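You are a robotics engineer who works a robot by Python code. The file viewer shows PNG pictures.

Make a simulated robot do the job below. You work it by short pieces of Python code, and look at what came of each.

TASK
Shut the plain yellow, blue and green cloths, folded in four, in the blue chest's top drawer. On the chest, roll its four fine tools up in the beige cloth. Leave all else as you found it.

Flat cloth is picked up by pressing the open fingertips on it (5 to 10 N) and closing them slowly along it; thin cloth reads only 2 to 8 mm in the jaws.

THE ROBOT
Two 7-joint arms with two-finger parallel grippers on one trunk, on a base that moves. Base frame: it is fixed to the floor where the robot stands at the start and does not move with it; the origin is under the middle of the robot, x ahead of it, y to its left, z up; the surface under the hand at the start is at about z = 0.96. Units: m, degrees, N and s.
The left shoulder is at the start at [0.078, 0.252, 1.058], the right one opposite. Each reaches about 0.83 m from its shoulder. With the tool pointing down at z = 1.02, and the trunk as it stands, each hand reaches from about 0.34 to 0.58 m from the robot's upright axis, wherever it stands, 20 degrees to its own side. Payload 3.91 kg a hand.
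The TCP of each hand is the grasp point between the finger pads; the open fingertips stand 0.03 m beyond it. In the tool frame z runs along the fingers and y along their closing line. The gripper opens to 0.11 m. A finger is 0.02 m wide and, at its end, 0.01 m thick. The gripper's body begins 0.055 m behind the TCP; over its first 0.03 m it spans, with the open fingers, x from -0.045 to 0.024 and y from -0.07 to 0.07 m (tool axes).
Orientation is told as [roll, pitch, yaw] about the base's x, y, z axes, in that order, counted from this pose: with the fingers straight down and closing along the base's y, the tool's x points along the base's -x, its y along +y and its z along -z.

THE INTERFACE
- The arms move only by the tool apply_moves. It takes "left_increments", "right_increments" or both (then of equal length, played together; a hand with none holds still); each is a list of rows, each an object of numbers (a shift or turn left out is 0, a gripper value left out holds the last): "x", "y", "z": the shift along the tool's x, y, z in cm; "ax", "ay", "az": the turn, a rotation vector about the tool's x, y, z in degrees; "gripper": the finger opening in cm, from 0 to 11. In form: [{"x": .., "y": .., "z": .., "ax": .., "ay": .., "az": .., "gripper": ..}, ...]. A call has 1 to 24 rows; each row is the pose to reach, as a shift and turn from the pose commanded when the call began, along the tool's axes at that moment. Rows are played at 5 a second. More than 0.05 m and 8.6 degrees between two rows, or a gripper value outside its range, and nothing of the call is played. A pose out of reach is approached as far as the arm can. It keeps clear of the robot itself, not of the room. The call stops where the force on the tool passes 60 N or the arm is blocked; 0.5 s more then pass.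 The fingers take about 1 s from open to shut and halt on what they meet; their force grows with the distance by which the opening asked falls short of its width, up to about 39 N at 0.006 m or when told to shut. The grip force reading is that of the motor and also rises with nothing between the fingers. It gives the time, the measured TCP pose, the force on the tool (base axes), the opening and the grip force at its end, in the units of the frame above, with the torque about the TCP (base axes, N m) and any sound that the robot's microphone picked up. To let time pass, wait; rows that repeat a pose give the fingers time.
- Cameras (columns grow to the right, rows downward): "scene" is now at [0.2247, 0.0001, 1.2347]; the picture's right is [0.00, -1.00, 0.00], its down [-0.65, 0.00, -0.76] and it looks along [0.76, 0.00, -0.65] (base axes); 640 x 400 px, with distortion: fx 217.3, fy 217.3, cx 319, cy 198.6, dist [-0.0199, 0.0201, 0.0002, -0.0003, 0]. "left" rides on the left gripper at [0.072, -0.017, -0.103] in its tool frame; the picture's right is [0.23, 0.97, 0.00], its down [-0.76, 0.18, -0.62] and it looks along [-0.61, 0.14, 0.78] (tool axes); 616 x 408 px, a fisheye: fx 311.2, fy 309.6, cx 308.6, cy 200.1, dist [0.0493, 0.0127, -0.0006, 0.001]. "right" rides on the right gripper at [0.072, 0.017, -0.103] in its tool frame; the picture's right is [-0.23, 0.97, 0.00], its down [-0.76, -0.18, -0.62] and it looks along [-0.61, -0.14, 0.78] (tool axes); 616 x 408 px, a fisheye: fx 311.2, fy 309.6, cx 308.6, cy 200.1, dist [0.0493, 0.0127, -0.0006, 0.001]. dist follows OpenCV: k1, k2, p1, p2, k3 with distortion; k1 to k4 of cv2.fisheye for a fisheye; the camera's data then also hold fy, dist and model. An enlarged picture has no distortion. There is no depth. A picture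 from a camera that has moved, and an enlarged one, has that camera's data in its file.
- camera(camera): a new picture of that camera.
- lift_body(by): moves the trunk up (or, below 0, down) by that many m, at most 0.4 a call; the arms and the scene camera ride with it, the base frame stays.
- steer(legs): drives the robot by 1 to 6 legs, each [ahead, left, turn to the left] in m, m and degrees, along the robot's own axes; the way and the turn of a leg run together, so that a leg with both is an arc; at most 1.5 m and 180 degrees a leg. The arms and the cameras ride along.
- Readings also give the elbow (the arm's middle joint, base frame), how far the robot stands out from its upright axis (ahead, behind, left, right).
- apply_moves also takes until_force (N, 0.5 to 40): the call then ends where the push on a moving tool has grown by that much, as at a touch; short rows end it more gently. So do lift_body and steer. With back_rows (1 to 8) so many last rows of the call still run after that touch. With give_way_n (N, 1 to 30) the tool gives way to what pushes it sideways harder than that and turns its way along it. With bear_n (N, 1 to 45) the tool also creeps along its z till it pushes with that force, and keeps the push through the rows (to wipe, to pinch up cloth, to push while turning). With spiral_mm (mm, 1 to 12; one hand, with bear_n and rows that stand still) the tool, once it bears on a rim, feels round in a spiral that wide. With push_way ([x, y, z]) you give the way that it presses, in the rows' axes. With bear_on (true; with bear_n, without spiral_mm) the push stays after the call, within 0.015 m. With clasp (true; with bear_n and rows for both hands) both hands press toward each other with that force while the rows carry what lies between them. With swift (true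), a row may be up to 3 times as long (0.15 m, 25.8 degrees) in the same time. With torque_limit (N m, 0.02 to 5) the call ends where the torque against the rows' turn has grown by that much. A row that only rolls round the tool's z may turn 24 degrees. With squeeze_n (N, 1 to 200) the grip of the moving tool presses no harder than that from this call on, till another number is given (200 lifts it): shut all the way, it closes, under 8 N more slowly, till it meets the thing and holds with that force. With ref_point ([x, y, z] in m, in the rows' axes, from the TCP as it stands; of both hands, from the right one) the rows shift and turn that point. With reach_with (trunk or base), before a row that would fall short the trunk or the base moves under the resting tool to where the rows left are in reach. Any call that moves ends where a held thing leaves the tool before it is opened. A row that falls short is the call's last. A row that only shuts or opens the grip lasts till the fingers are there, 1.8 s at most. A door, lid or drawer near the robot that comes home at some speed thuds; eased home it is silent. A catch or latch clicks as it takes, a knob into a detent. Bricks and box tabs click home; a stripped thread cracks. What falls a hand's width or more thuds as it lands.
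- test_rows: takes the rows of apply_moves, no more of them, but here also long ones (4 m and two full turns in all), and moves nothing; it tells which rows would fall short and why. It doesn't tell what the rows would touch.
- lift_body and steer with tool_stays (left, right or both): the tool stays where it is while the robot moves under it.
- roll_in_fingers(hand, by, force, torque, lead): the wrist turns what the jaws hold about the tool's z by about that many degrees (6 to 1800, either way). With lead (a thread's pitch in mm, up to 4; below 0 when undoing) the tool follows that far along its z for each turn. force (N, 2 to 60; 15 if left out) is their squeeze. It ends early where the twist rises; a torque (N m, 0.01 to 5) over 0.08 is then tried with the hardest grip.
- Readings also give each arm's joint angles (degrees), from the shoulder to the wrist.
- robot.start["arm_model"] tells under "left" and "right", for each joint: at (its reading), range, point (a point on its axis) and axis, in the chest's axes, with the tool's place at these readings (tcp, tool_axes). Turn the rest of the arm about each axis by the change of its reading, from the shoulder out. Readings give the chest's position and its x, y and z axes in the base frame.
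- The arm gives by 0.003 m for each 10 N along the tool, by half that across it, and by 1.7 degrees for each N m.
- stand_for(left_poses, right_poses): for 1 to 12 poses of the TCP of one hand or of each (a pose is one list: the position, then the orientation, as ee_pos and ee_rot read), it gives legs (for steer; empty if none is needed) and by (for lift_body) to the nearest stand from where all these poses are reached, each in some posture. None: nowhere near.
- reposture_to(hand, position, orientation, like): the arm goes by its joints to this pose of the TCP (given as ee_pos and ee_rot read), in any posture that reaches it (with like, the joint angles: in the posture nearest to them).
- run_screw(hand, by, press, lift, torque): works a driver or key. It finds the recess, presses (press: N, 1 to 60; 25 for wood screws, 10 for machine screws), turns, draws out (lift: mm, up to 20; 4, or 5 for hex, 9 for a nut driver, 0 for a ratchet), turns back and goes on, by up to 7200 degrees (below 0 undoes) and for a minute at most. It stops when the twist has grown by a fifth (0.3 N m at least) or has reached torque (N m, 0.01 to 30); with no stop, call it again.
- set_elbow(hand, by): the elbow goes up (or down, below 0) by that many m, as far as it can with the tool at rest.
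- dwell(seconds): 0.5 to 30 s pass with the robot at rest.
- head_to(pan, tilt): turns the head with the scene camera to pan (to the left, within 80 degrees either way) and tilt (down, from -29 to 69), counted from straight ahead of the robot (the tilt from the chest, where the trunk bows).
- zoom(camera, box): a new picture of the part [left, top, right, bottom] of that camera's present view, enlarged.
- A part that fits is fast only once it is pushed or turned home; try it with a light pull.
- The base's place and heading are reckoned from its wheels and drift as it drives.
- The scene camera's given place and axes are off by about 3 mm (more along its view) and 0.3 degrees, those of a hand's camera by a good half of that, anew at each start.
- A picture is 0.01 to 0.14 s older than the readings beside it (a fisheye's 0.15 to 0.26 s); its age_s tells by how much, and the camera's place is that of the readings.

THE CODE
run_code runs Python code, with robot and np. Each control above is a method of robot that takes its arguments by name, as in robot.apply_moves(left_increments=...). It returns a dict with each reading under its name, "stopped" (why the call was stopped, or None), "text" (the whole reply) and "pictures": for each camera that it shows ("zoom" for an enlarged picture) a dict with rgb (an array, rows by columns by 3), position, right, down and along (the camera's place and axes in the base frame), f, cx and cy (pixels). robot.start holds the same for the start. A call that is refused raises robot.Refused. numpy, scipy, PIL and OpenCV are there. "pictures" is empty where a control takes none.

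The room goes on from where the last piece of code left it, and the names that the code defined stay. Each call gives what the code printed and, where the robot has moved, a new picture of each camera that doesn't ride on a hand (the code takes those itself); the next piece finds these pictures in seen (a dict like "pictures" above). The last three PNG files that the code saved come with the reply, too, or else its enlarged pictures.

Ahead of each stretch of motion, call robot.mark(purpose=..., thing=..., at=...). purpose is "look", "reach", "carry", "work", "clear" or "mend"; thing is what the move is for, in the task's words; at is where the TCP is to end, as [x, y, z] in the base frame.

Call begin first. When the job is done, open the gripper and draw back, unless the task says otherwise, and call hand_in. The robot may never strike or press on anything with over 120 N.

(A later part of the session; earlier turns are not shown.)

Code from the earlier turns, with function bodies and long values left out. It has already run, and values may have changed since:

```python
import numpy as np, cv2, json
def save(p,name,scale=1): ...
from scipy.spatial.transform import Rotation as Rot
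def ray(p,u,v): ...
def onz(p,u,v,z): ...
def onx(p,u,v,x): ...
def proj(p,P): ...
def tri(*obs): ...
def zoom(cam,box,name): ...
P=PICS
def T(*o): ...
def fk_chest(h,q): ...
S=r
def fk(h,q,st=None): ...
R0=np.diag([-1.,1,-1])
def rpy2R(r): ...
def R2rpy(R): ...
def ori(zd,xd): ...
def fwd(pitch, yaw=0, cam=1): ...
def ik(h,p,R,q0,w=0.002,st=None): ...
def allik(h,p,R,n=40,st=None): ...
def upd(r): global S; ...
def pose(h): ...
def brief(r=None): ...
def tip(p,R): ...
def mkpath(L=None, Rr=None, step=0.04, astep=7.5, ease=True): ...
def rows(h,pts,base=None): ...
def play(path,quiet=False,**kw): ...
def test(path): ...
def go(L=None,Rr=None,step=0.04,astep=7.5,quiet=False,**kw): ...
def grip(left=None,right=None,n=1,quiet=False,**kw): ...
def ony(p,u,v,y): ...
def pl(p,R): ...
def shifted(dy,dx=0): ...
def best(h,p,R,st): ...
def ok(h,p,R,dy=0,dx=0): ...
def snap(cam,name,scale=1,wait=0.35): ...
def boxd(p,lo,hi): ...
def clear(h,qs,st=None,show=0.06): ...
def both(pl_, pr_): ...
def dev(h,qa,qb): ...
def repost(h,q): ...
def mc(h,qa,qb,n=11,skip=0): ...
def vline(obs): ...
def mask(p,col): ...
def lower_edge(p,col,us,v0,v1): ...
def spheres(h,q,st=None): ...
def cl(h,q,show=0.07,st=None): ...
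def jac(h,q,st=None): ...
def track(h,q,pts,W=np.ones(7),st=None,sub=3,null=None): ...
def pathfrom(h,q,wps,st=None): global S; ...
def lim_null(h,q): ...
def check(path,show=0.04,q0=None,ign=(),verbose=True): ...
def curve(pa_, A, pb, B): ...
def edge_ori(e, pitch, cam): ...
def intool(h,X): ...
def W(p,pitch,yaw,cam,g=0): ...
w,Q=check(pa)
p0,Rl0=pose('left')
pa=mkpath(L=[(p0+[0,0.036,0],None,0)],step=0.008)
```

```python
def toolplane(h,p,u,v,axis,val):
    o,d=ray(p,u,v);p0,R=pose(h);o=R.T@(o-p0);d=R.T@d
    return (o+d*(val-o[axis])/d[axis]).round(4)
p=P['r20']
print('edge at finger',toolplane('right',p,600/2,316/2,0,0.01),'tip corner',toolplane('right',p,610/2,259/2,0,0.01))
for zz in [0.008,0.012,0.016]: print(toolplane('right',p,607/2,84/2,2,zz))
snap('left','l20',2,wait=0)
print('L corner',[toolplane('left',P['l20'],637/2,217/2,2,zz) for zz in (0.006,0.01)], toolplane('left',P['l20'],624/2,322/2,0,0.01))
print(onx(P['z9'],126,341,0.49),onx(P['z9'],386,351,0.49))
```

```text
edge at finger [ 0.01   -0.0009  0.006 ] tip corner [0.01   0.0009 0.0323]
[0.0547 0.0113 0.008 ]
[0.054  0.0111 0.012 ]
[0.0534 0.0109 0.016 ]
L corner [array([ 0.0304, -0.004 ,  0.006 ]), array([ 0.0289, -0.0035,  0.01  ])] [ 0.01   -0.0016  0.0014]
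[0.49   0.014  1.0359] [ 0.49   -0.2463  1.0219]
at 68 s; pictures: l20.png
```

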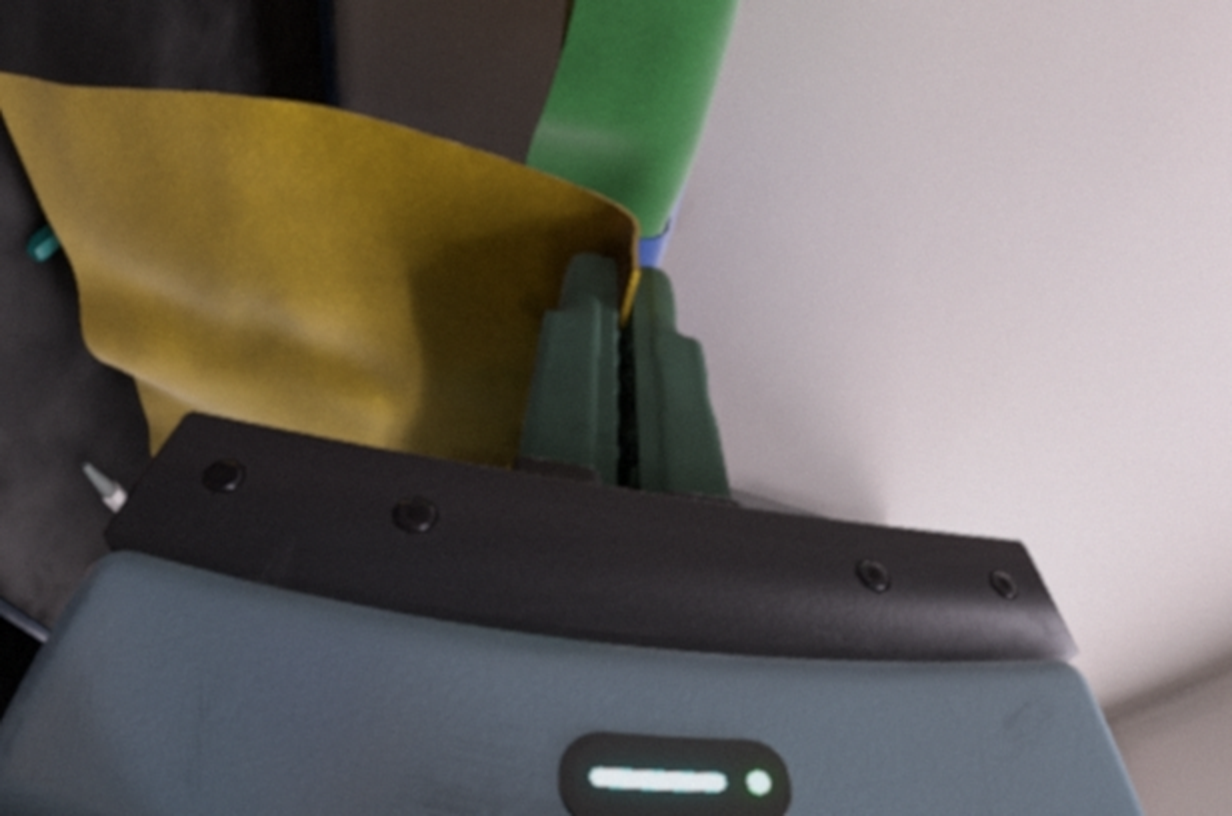

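```python
p0,Rl0=pose('left')
go(L=[(p0+[0,0.029,0],None,0)],step=0.008,quiet=True,until_force=8)
grip(right=0,squeeze_n=200)
print('sep',np.linalg.norm((pose('left')[0]+0.03*pose('left')[1][:,2])-(pose('right')[0]+0.03*pose('right')[1][:,2])))
snap('right','r21',1)
def fold_path(yl,yr,pts,yawl=-10,yawr=5,**kw):
    return mkpath([W([x-0.003,yl,z],pt,yawl,1) for x,z,pt in pts],[W([x+0.002,yr,z],pt,yawr,-1) for x,z,pt in pts],**kw)
pa=fold_path(0.158,-0.048,[(0.455,1.215,-35),(0.50,1.14,-35),(0.55,1.085,-35),(0.54,1.04,-45),(0.50,0.995,-53),(0.49,0.975,-55)],step=0.03)
check(pa);r=test(pa)
```

```text
t 70.4 stopped: None base [0.0012, -0.0698, -0.0] chest [-0.0142, -0.0711, 1.2603] out [0.48, 0.28, 0.43, 0.4]
  L [0.4505 0.0187 1.2808] tip [0.4794 0.0136 1.2745] z [ 0.96 -0.17 -0.21] x [0.18 0.98 0.  ] w 0.0019 gf 39.2 F [1.1, -8.7, 1.1]
     q [68.2, 21.7, -46.4, 135.4, 8.1, -100.3, -39.9] elb [0.292, 0.284, 1.119]
  R [ 0.4473 -0.1983  1.2819] tip [ 0.4766 -0.1972  1.2758] z [ 0.98  0.04 -0.2 ] x [ 0.04 -1.    0.  ] w 0.0019 gf 38.6 F [1.0, 4.6, -2.4]
     q [61.0, 16.7, -38.2, 137.6, -1.7, -106.5, -49.9] elb [0.279, -0.4008, 1.082]
  ! right joints allow a turn about the tool's z of: [90.0, -220.0]
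  ! stops so far: 1
sep 0.21075005410390427
left 16 rows; end q [ 39.  41. -35. 120.  34. -86. -53.] elbow [0.162 0.387 1.046] err 0.0 min|j6| 79.0 max j4 141.0 {'chest': (0.033, 'body', 15)}
right 16 rows; end q [  45.   -2.  -48.  100.    2. -101.  -46.] elbow [ 0.221 -0.287  1.005] err 0.0298 min|j6| 95.0 max j4 136.0 {'chest': (0.033, 'body', 15), 'drawer': (0.015, 'upper', 15)}
16 rows: every row is in reach
at 70 s; pictures: scene, r21.png
```

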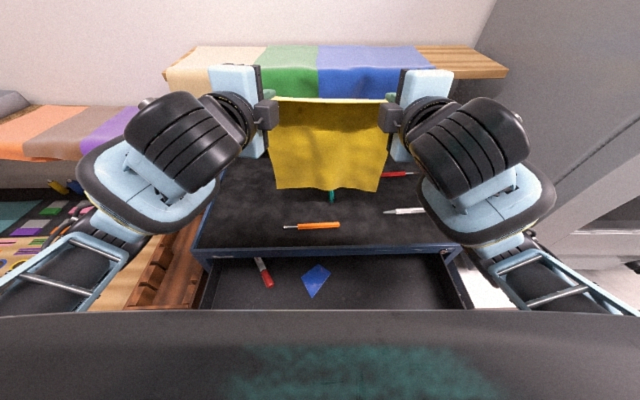

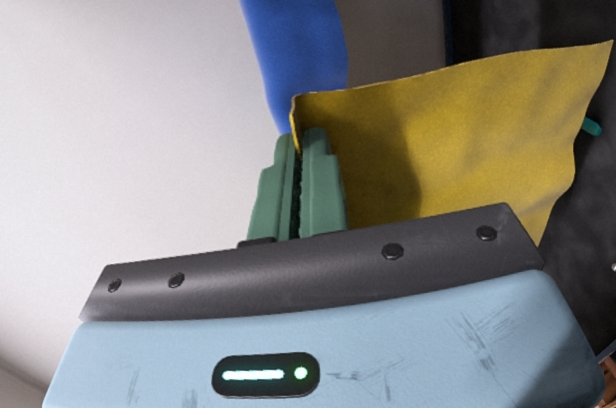

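```python
pa=fold_path(0.157,-0.047,[(0.455,1.21,-25)],step=0.025,yawl=-10,yawr=8)
w,Q=check(pa)
if w>0.02:
    robot.mark(purpose='carry',thing='the yellow cloth',at=pa['left'][-1][0].tolist())
    play(pa)
    snap('left','l22',2,wait=1.0);snap('right','r22',2,wait=0);snap('scene','s22',2,wait=0)
```

```text
left 8 rows; end q [ 51.  47. -24. 142.  35. -92. -44.] elbow [0.185 0.418 1.104] err 0.0145 min|j6| 92.0 max j4 142.0 {}
right 8 rows; end q [  62.   -3.  -52.  123.   -6. -113.  -45.] elbow [ 0.284 -0.283  1.077] err 0.0 min|j6| 108.0 max j4 137.0 {}
t 72.5 stopped: None base [0.0012, -0.0699, -0.0] chest [-0.0141, -0.0714, 1.2603] out [0.46, 0.28, 0.56, 0.32]
  L [0.4296 0.154  1.2272] tip [0.4566 0.1493 1.2149] z [ 0.9  -0.16 -0.41] x [0.17 0.98 0.  ] w 0.0019 gf 39.1 F [0.6, -2.6, 1.2]
     q [52.4, 45.8, -25.3, 143.7, 33.2, -92.5, -43.7] elb [0.1939, 0.4111, 1.1051]
  R [ 0.4311 -0.053   1.2221] tip [ 0.458  -0.0493  1.2094] z [ 0.9   0.12 -0.42] x [ 0.14 -0.99 -0.  ] w 0.0019 gf 39.6 F [0.9, -1.4, -2.4]
     q [61.9, -2.1, -52.4, 123.3, -5.7, -112.7, -44.3] elb [0.285, -0.2869, 1.0781]
  ! left hand out of reach, approached as far as the arm can: row 8 (row 8: joint 4 at its end (1 is at the shoulder); short by 0.011 m and 1.0 degrees)
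  ! left joints allow a turn about the tool's z of: [150.0, -170.0]
  ! right joints allow a turn about the tool's z of: [50.0, -210.0]
  ! stops so far: 1
at 74 s; pictures: scene, l22.png, r22.png, s22.png
```

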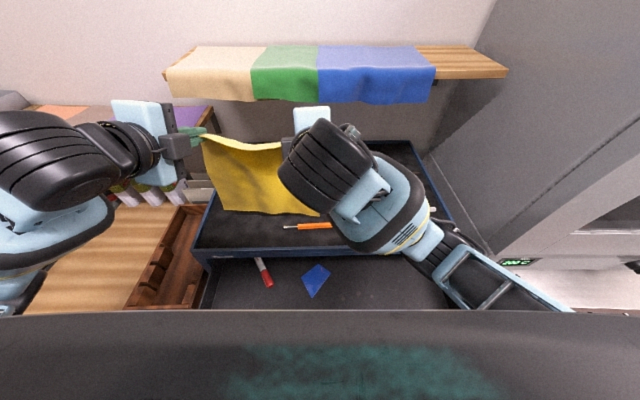

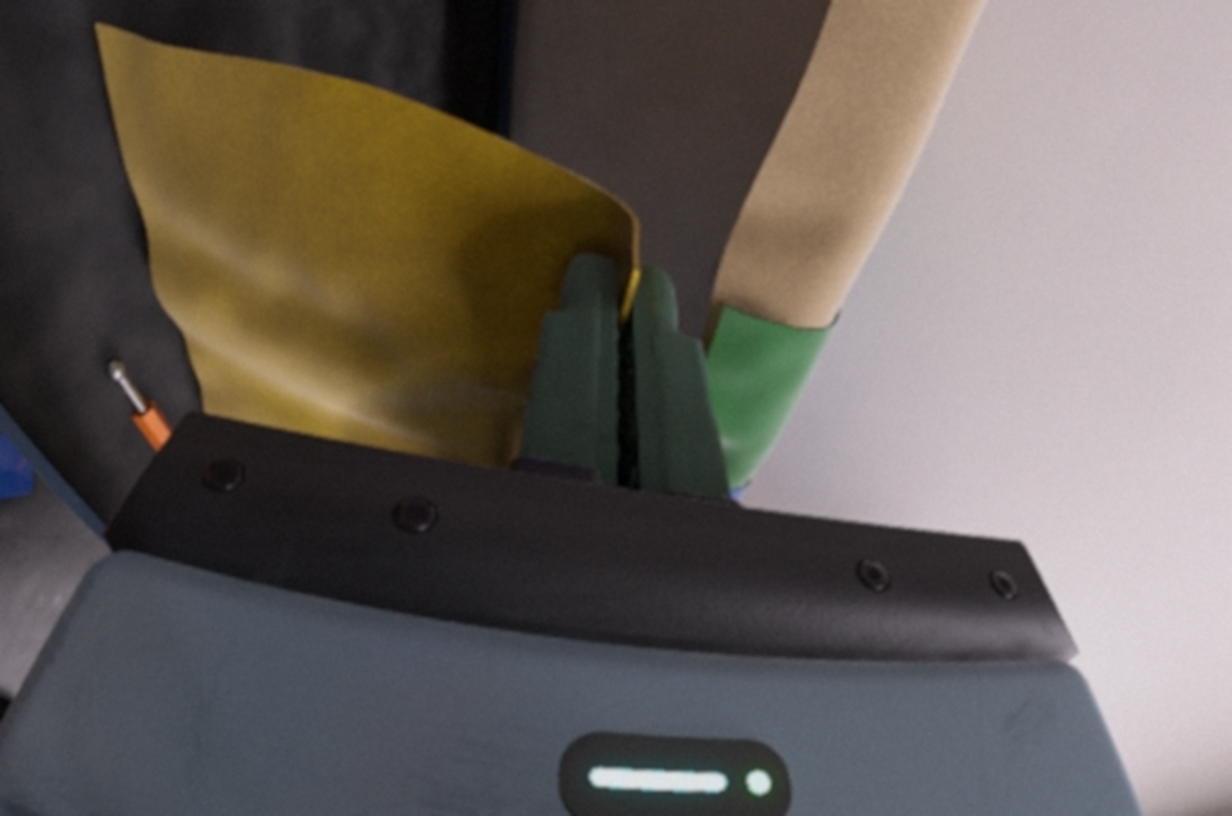

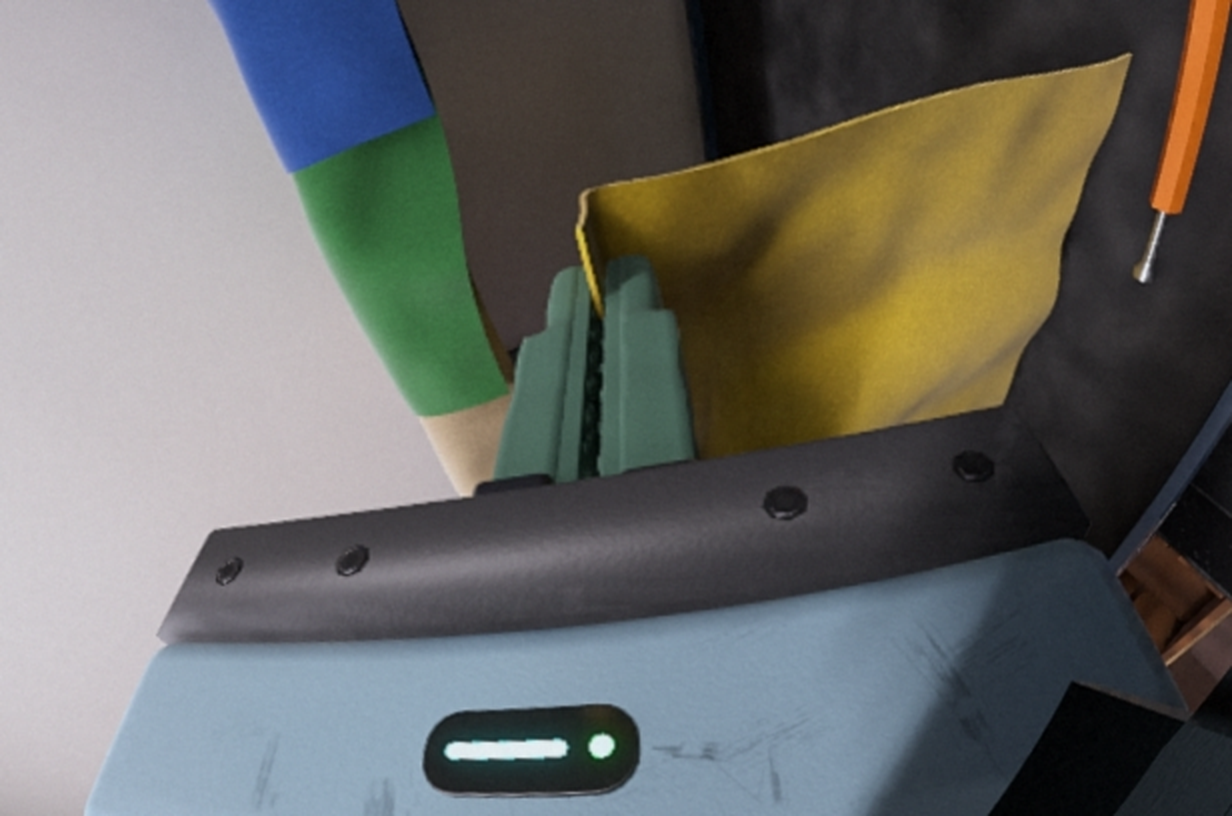

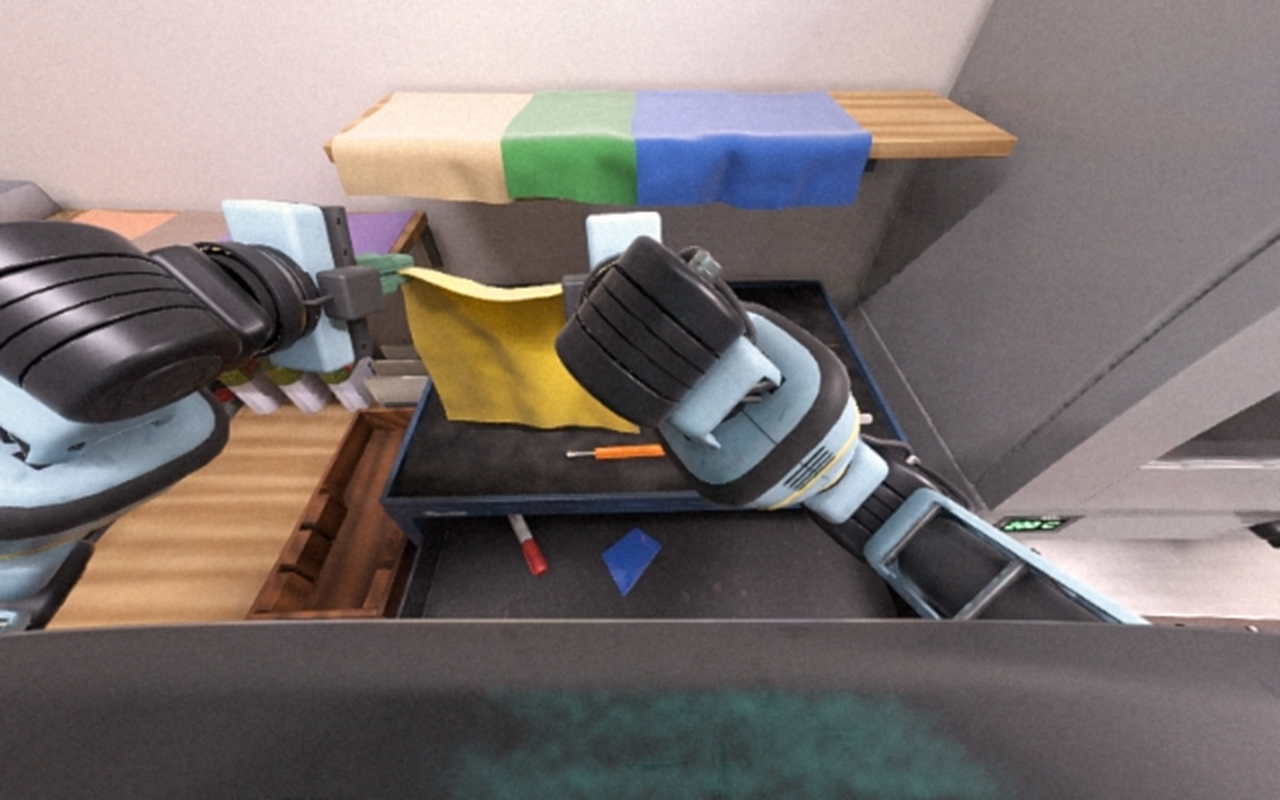

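```python
print('BL',T(('l22',97,24,2),('s22',447,419,2)));print('BR',T(('r22',1131,53,2),('s22',640,433,2)))
print('orange tip',T(('r22',1141,278,2),('s22',567,454,2),('l22',114,364,2)))
robot.mark(purpose='work',thing='the yellow cloth',at=[0.53,-0.05,1.10])
r=upd(robot.set_elbow(hand='right',by=0.06));brief()
for pts in ([(0.50,1.14,-32),(0.55,1.085,-35)],[(0.50,1.14,-32),(0.55,1.085,-35),(0.54,1.04,-45),(0.50,0.995,-53),(0.49,0.975,-55)]):
    pa=fold_path(0.157,-0.047,pts,step=0.02,yawl=-8,yawr=8);check(pa);test(pa)
```

```text
BL (array([0.4556, 0.1865, 0.9892]), [0.0033, 0.0033])
BR (array([ 0.4575, -0.0715,  0.9629]), [0.0013, 0.0013])
orange tip (array([0.4175, 0.0239, 0.9663]), [0.0045, 0.0015, 0.0058])
t 74.6 stopped: None base [0.0012, -0.0698, -0.0] chest [-0.0143, -0.0711, 1.2604] out [0.46, 0.28, 0.56, 0.33]
  L [0.4294 0.1542 1.2272] tip [0.4564 0.1495 1.215 ] z [ 0.9  -0.16 -0.41] x [0.17 0.98 0.  ] w 0.0019 gf 38.9 F [0.7, -2.5, 1.3]
     q [52.4, 45.8, -25.4, 143.7, 33.2, -92.5, -43.7] elb [0.1939, 0.4111, 1.1051]
  R [ 0.431  -0.0529  1.2224] tip [ 0.4579 -0.0493  1.2097] z [ 0.9   0.12 -0.42] x [ 0.13 -0.99  0.  ] w 0.0019 gf 39.0 F [0.9, -1.5, -1.7]
     q [73.2, 5.3, -61.1, 123.2, 7.0, -112.6, -28.9] elb [0.3151, -0.3279, 1.132]
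  ! stops so far: 1
left 9 rows; end q [ 46.  41. -34. 121.  27. -78. -50.] elbow [0.188 0.388 1.069] err 0.005 min|j6| 78.0 max j4 142.0 {}
right 9 rows; end q [ 66.   9. -63. 102.  10. -90. -31.] elbow [ 0.296 -0.348  1.095] err 0.0 min|j6| 90.0 max j4 122.0 {}
9 rows: every row is in reach
left 15 rows; end q [ 41.  42. -38. 120.  33. -86. -49.] elbow [0.166 0.39  1.052] err 0.0049 min|j6| 79.0 max j4 142.0 {'chest': (0.033, 'body', 14)}
right 15 rows; end q [ 58.   8. -64. 100.  20. -96. -30.] elbow [ 0.272 -0.341  1.057] err 0.0 min|j6| 91.0 max j4 122.0 {'chest': (0.033, 'body', 14)}
15 rows: every row is in reach
at 75 s; pictures: scene
```

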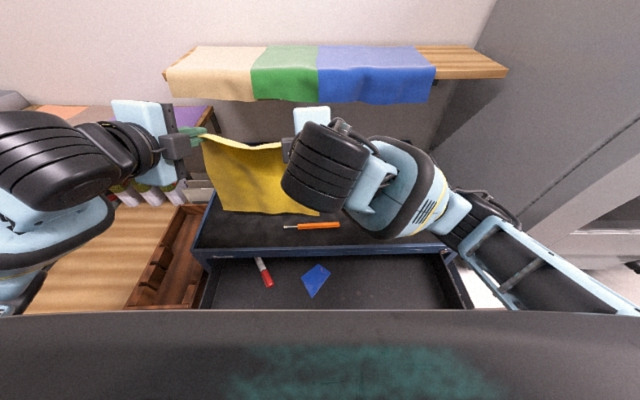

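```python
pa=fold_path(0.155,-0.047,[(0.49,1.165,-30),(0.52,1.125,-33)],step=0.018,yawl=-8,yawr=8)
robot.mark(purpose='work',thing='the yellow cloth',at=pa['left'][-1][0].tolist())
play(pa)
snap('left','l23',2,wait=0.4);snap('right','r23',2,wait=0);snap('scene','s23',2,wait=0)
```

```text
t 76.6 stopped: None base [0.0012, -0.0698, -0.0] chest [-0.0143, -0.0712, 1.2604] out [0.53, 0.28, 0.55, 0.34]
  L [0.4916 0.1582 1.1405] tip [0.5164 0.1546 1.1241] z [ 0.83 -0.12 -0.55] x [ 0.14  0.99 -0.01] w 0.0019 gf 38.9 F [0.5, -2.1, 1.4]
     q [47.8, 43.3, -32.1, 129.3, 28.7, -84.3, -47.1] elb [0.188, 0.398, 1.0799]
  R [ 0.497  -0.0503  1.1407] tip [ 0.5219 -0.0468  1.1244] z [ 0.83  0.12 -0.54] x [ 0.14 -0.99 -0.  ] w 0.0019 gf 39.1 F [1.0, -1.1, -2.1]
     q [67.3, 8.1, -61.5, 109.9, 9.5, -98.0, -30.5] elb [0.2999, -0.344, 1.1009]
  ! left joints allow a turn about the tool's z of: [150.0, -160.0]
  ! right joints allow a turn about the tool's z of: [100.0, -210.0]
  ! stops so far: 1
at 77 s; pictures: scene, l23.png, r23.png, s23.png
```

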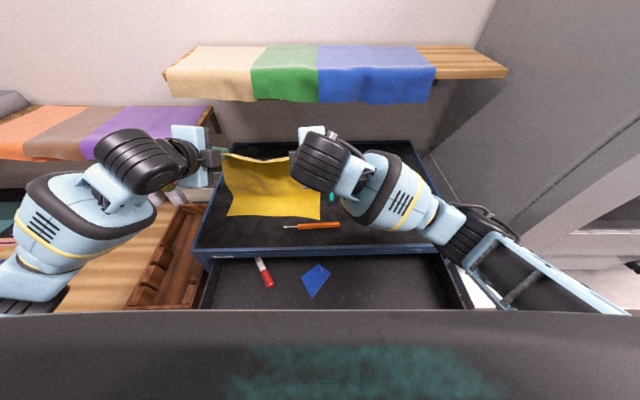

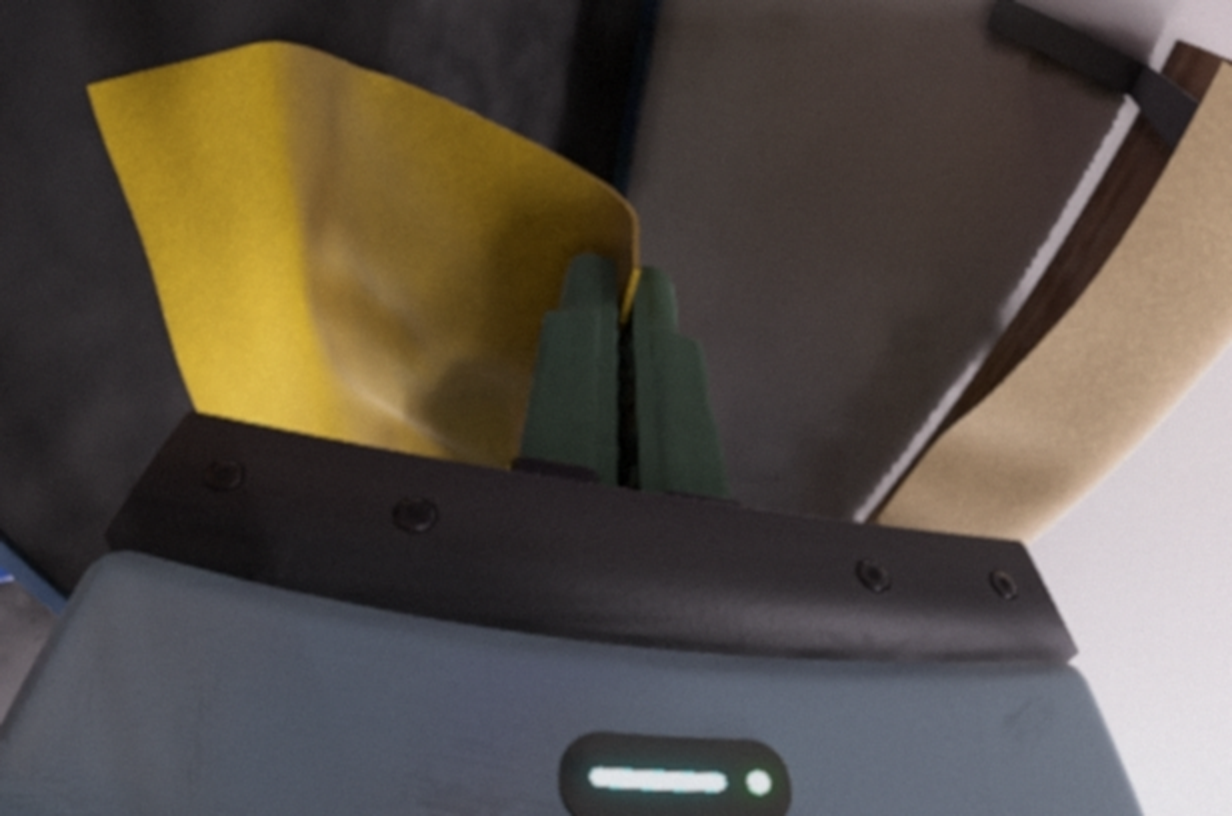

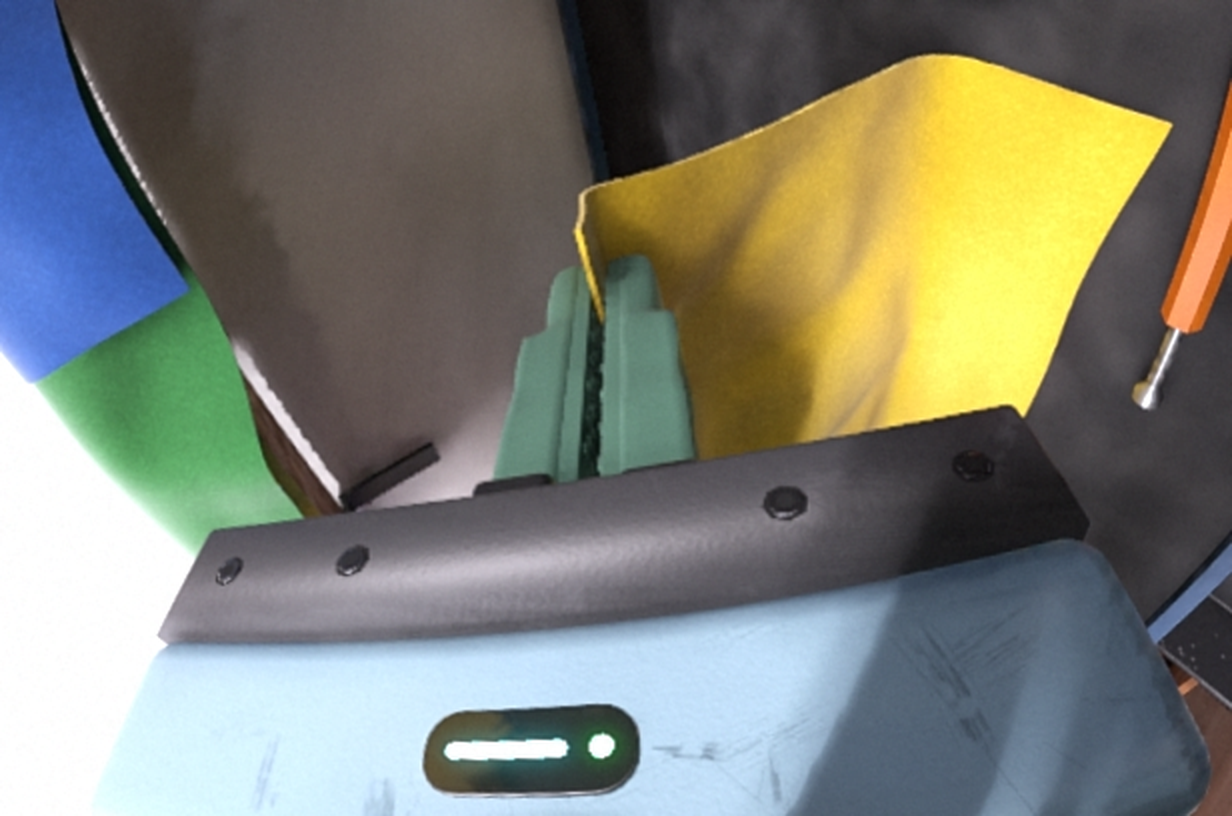

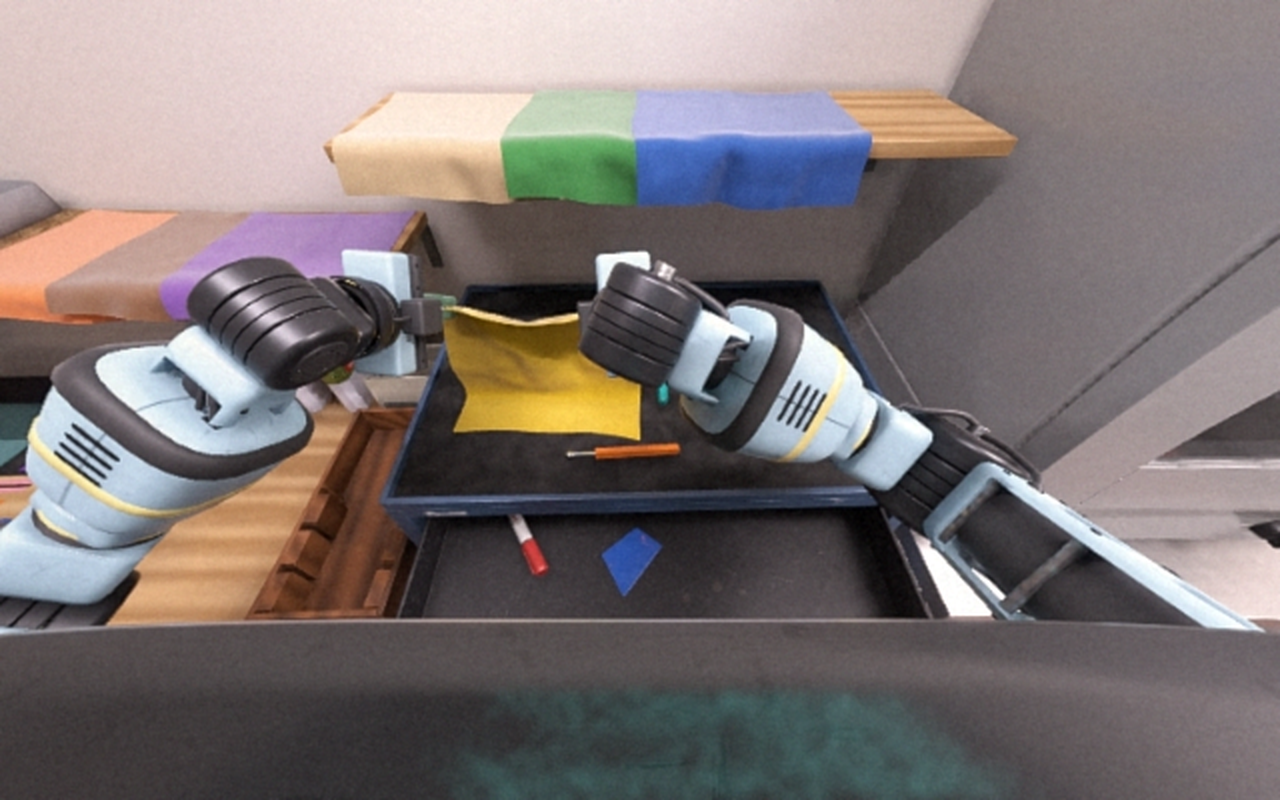

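```python
print('BL',T(('l23',88,86,2),('s23',453,431,2)));print('BR',T(('r23',1172,125,2),('s23',640,439,2)))
for z in [0.955,0.96,0.965]:
    print(z,'L',onz(P['l23'],44,43,z),onz(P['s23'],453/2,431/2,z),'R',onz(P['r23'],586,62.5,z),onz(P['s23'],320,219.5,z))
print('orange tip R-R',T(('r22',1141,272,2),('r23',1146,396,2),('r5',1108,94,2)))
print('R corner in tool',toolplane('right',P['r23'],578/2,230/2,2,0.007))
print('L corner in tool',toolplane('left',P['l23'],637/2,270/2,2,0.003))
```

```text
BL (array([0.4558, 0.1871, 0.9636]), [0.003, 0.003])
BR (array([ 0.4499, -0.072 ,  0.9584]), [0.0006, 0.0006])
0.955 L [0.4552 0.1867 0.955 ] [0.4646 0.1897 0.955 ] R [ 0.4506 -0.0703  0.955 ] [ 0.4512 -0.0732  0.955 ]
0.96 L [0.4541 0.1879 0.96  ] [0.4608 0.187  0.96  ] R [ 0.4497 -0.0718  0.96  ] [ 0.4475 -0.0732  0.96  ]
0.965 L [0.453  0.1892 0.965 ] [0.4569 0.1843 0.965 ] R [ 0.4488 -0.0732  0.965 ] [ 0.4438 -0.0731  0.965 ]
orange tip R-R (array([0.4228, 0.0307, 0.9493]), [0.0052, 0.0029, 0.0058])
R corner in tool [ 0.0288 -0.0003  0.007 ]
L corner in tool [ 0.0214 -0.0021  0.003 ]
at 77 s; pictures: none, as the robot has not moved
```

```python
def fold2(ptsL,ptsR,yawl=-6,yawr=6,g=0,**kw):
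    return mkpath([W(p[:3],p[3],yawl,1,g) for p in ptsL],[W(p[:3],p[3],yawr,-1,g) for p in ptsR],**kw)
def arc(xe,y):
    return [(xe+0.062,y,1.08,-38),(xe+0.052,y,1.035,-46),(xe+0.02,y,0.993,-53),(xe,y,0.974,-55)]
pa=fold2(arc(0.485,0.1645),arc(0.476,-0.0425),step=0.016);w,Q=check(pa)
if w>0.02:
    robot.mark(purpose='work',thing='the yellow cloth',at=pa['left'][-1][0].tolist())
    play(pa)
    snap('left','l24',2,wait=0.4);snap('right','r24',2,wait=0);zoom('scene',[190,140,370,250],'z10')
```

```text
left 12 rows; end q [ 40.  43. -38. 121.  33. -87. -48.] elbow [0.163 0.393 1.053] err 0.0 min|j6| 82.0 max j4 127.0 {'chest': (0.032, 'body', 11)}
right 12 rows; end q [ 56.   6. -64. 102.  17. -99. -28.] elbow [ 0.265 -0.333  1.048] err 0.0 min|j6| 95.0 max j4 108.0 {'chest': (0.032, 'body', 11)}
t 79.8 stopped: None base [0.0012, -0.0698, -0.0] chest [-0.0142, -0.071, 1.2604] out [0.5, 0.28, 0.54, 0.33]
  L [0.467  0.1675 0.999 ] tip [0.4842 0.1657 0.9745] z [ 0.57 -0.06 -0.82] x [0.11 0.99 0.  ] w 0.0019 gf 39.4 F [0.3, -1.8, 0.9]
     q [40.3, 43.3, -38.4, 121.1, 33.1, -86.5, -47.2] elb [0.1632, 0.3961, 1.055]
  R [ 0.4589 -0.0448  0.9993] tip [ 0.4759 -0.0431  0.9746] z [ 0.57  0.06 -0.82] x [ 0.11 -0.99  0.01] w 0.0019 gf 38.6 F [0.6, -0.6, -0.7]
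     q [56.4, 6.2, -63.4, 102.3, 17.1, -99.8, -29.0] elb [0.2649, -0.3318, 1.048]
  ! left joints allow a turn about the tool's z of: [150.0, -180.0]
  ! right joints allow a turn about the tool's z of: [90.0, -200.0]
  ! stops so far: 1
at 80 s; pictures: scene, l24.png, r24.png, z10.png
```

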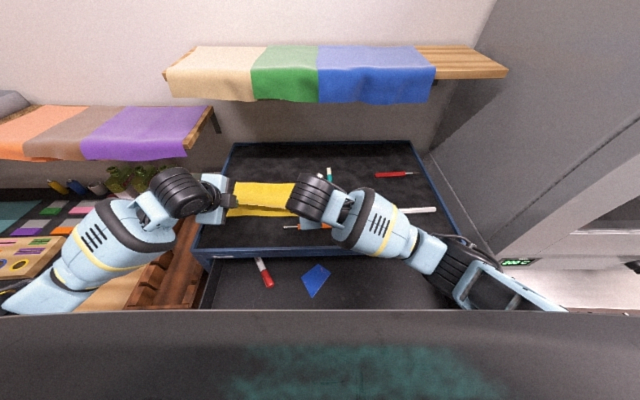

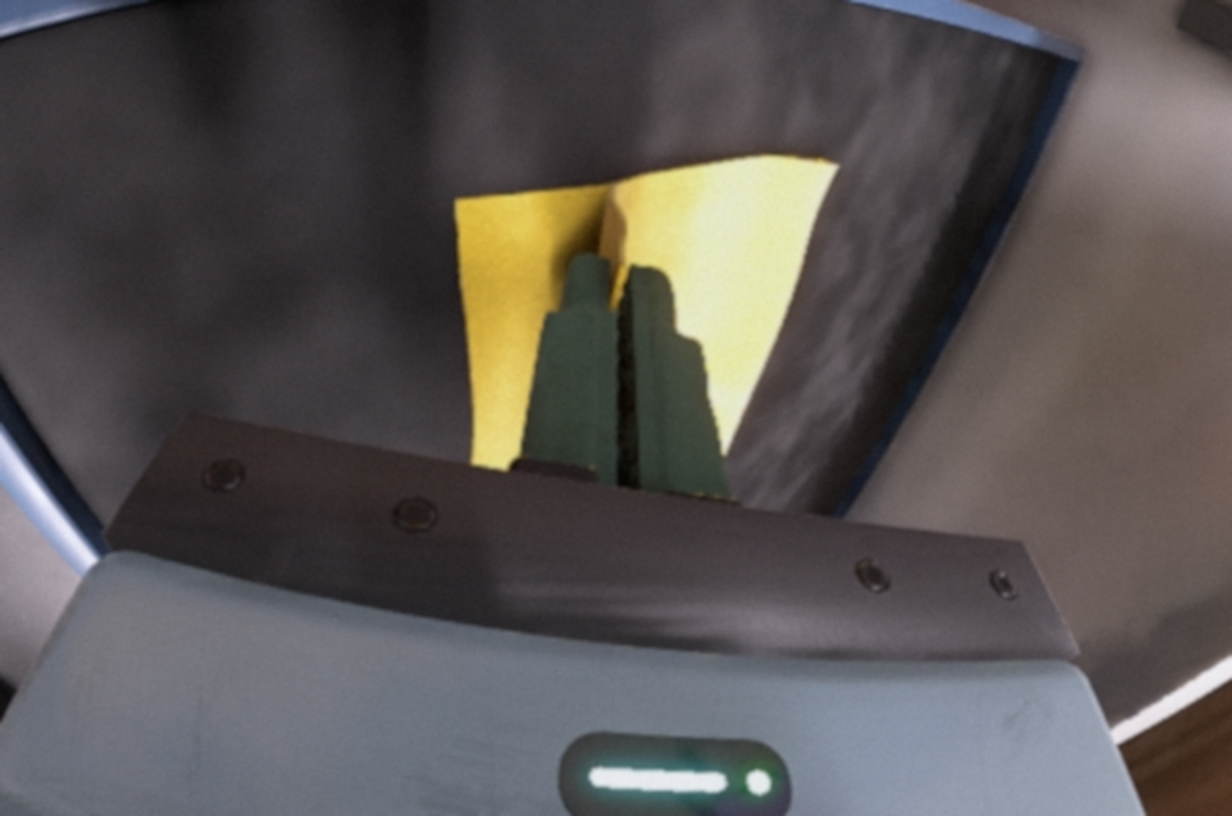

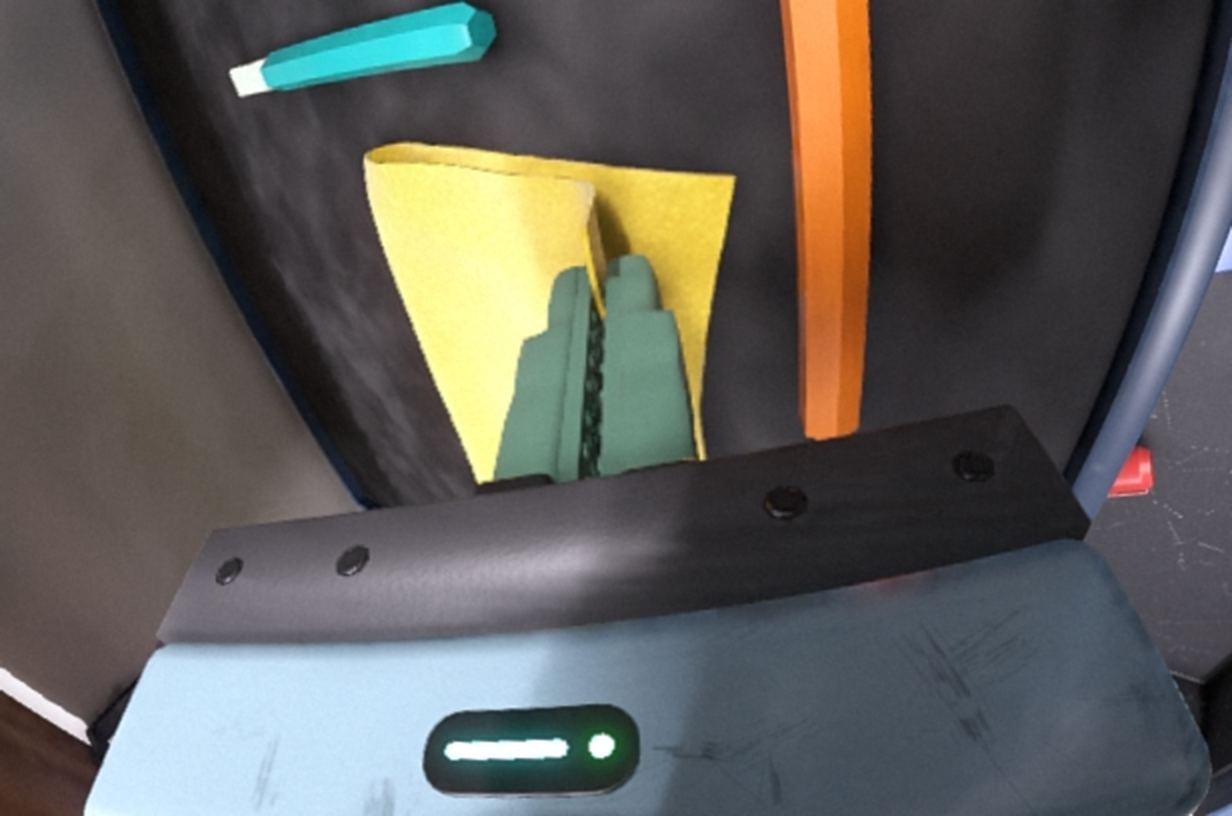

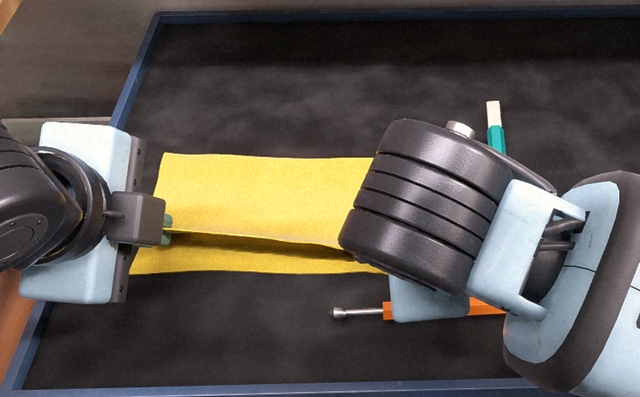

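```python
print('L',T(('l24',455,199,2),('l23',88,86,2)),onz(P['l24'],227.5,99.5,0.958));print('R',T(('r24',736,176,2),('r23',1172,125,2)),onz(P['r24'],368,88,0.958))
print('fold L',onz(P['l24'],838/2,165/2,0.963),'fold R',onz(P['r24'],365/2,158/2,0.963))
print(toolplane('left',P['l24'],602/2,250/2,2,0.003))
```

```text
L (array([0.4577, 0.1816, 0.9374]), [0.0015, 0.0015]) [0.4483 0.1906 0.958 ]
R (array([ 0.4506, -0.0713,  0.9568]), [0.0004, 0.0004]) [ 0.4501 -0.0721  0.958 ]
fold L [0.5744 0.1901 0.963 ] fold R [ 0.5826 -0.0699  0.963 ]
[ 0.0239 -0.0091  0.003 ]
at 80 s; pictures: none, as the robot has not moved
```

```python
robot.mark(purpose='clear',thing='the yellow cloth',at=[0.40,0.165,1.08])
grip(left=1.5,right=1.5,quiet=True)
pa=mkpath([W([0.452,0.166,0.988],-55,-6,1,1.8),W([0.43,0.166,1.05],-58,-6,1,3)],[W([0.448,-0.043,0.992],-55,6,-1,1.8),W([0.43,-0.10,1.06],-50,6,-1,3)],step=0.018);w,Q=check(pa)
if w>0.02:
    play(pa)
    snap('left','l25',2,wait=0.4);snap('right','r25',2,wait=0);zoom('scene',[190,140,370,250],'z10')
```

```text
left 8 rows; end q [  46.   46.  -33.  133.   45. -103.  -42.] elbow [0.177 0.407 1.081] err 0.0 min|j6| 87.0 max j4 133.0 {'chest': (0.036, 'body', 0)}
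right 8 rows; end q [  60.   14.  -60.  124.   21. -113.  -26.] elbow [ 0.274 -0.377  1.066] err 0.0016 min|j6| 101.0 max j4 124.0 {'chest': (0.037, 'body', 0)}
t 82.8 stopped: None base [0.0012, -0.0698, -0.0] chest [-0.0146, -0.071, 1.2605] out [0.45, 0.28, 0.55, 0.38]
  L [0.4141 0.1672 1.0759] tip [0.43   0.1655 1.0505] z [ 0.53 -0.06 -0.85] x [ 0.1   0.99 -0.  ] w 0.0298 gf 0.1 F [0.3, -0.9, 0.9]
     q [45.6, 45.0, -32.8, 133.4, 44.1, -103.1, -42.0] elb [0.1771, 0.4051, 1.079]
  R [ 0.4099 -0.102   1.0823] tip [ 0.4291 -0.0998  1.0594] z [ 0.64  0.07 -0.76] x [ 0.1  -0.99 -0.01] w 0.0298 gf 0.0 F [0.6, -1.5, -1.3]
     q [57.8, 13.1, -58.3, 124.5, 19.5, -113.8, -27.3] elb [0.269, -0.373, 1.0589]
  ! left joints allow a turn about the tool's z of: [150.0, -230.0]
  ! right joints allow a turn about the tool's z of: [200.0, -220.0]
  ! stops so far: 1
at 83 s; pictures: scene, l25.png, r25.png, z10.png
```

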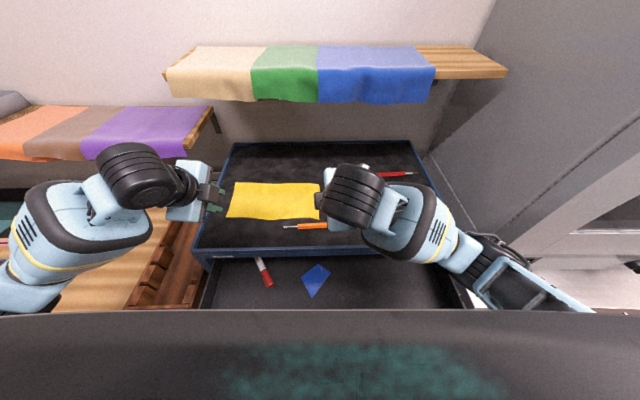

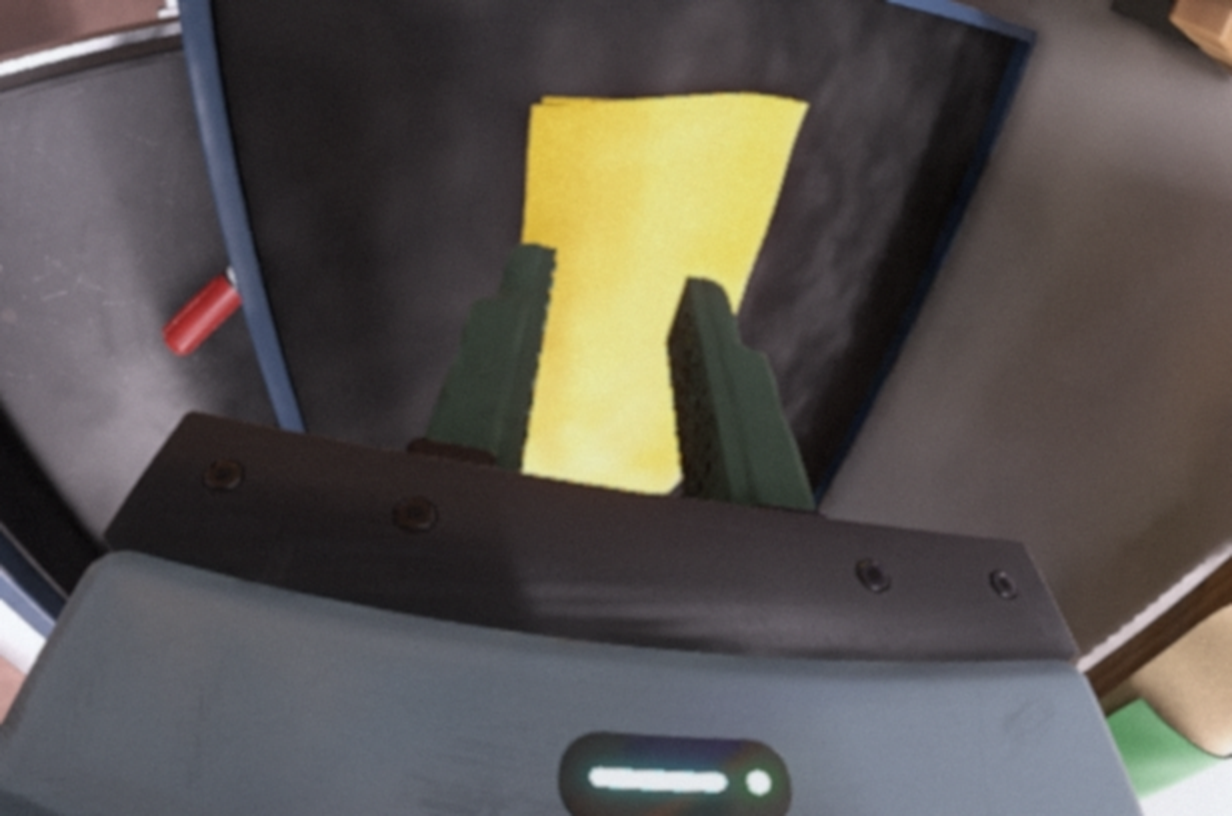

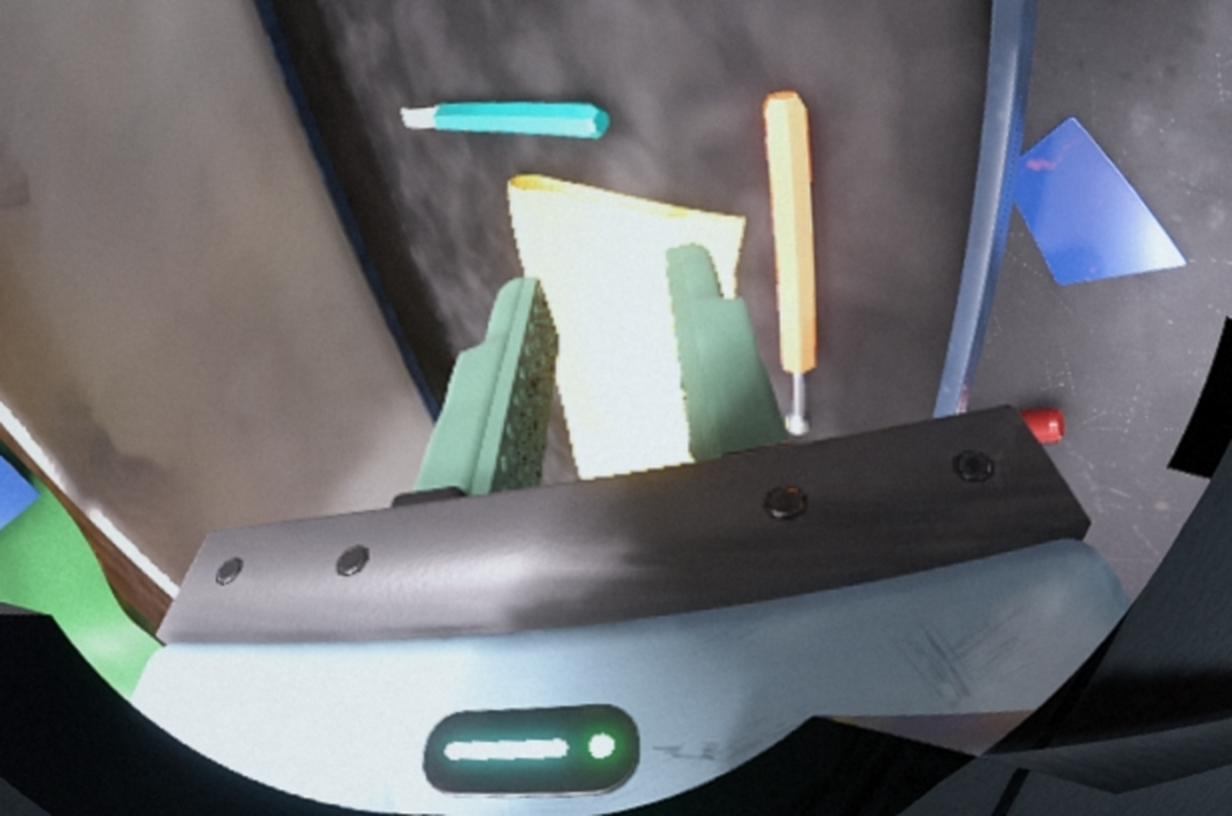

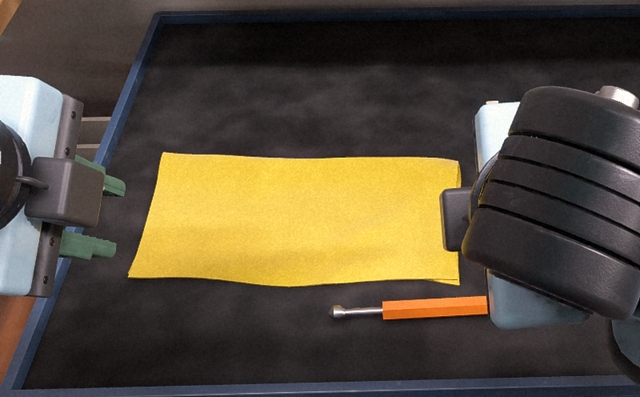

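```python
z=P['z10']
C=[onz(z,163,152,0.963),onz(z,460,160,0.963),onz(z,459,284,0.959),onz(z,129,277,0.959)];print(np.array(C),np.mean(C,0))
print('near mid',onz(z,292,286,0.96),'far mid',onz(z,312,158,0.963))
print('L cam',onz(P['l25'],532/2,104/2,0.958),onz(P['l25'],808/2,103/2,0.961),T(('l25',541,97,2),('l24',455,199,2),('l23',88,86,2)))
def down(yaw=0,roll=0,pitch=0):
    # fingers down, closing along y, camera toward the robot; roll>0 points the fingers to the right, pitch>0 points them ahead
    return Rot.from_euler('z',yaw,degrees=True).as_matrix()@Rot.from_euler('x',-roll,degrees=True).as_matrix()@Rot.from_euler('y',-pitch,degrees=True).as_matrix()@R0
print(down(0,45)[:,2],down(0,0,10)[:,2])
Rp=down(0,0,0)
pl_=mkpath(L=[(tip([0.515,0.058,1.0],Rp),Rp,6),(tip([0.515,0.058,0.958],Rp),Rp,6)]);w,Q=check(pl_);test(pl_)
for y,zt in [(-0.37,1.0),(-0.255,0.87),(-0.235,1.0),(-0.12,0.87)]:
    R=down(0,50);print(y,ok('left',tip([0.255,y,zt],R),R),best('left',tip([0.255,y,zt],R),R,S))
```

```text
[[ 0.5926  0.1948  0.963 ]
 [ 0.5827 -0.0713  0.963 ]
 [ 0.4491 -0.0706  0.959 ]
 [ 0.4556  0.1871  0.959 ]] [0.52  0.06  0.961]
near mid [0.4463 0.0583 0.96  ] far mid [0.585  0.0603 0.963 ]
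L cam [0.4477 0.1864 0.958 ] [0.5846 0.1884 0.961 ] (array([0.456 , 0.1846, 0.9449]), [0.0014, 0.0024, 0.0012])
[ 0.     -0.7071 -0.7071] [ 0.1736  0.     -0.9848]
left 16 rows; end q [  66.   17.  -53.   80.   54. -107.   46.] elbow [0.292 0.258 1.104] err 0.0103 min|j6| 106.0 max j4 131.0 {'flaps': (0.019, 'wrist', 14)}
16 rows: every row is in reach
-0.37 ([[-0.075, 0.0, 0.0]], -0.2) ([85, -9, -100, 97, -126, 37, -60], [0.32, 0.1, 1.18])
-0.255 ([], 0.0) ([57, 12, -94, 104, -137, 38, -83], [0.26, 0.22, 1.04])
-0.235 ([[0.0, -0.075, 0.0]], 0.0) ([82, 14, -98, 121, -130, 41, -62], [0.32, 0.23, 1.17])
-0.12 ([], 0.0) ([10, 16, -40, 119, 49, -73, 46], [0.04, 0.26, 0.93])
at 83 s; pictures: scene
```

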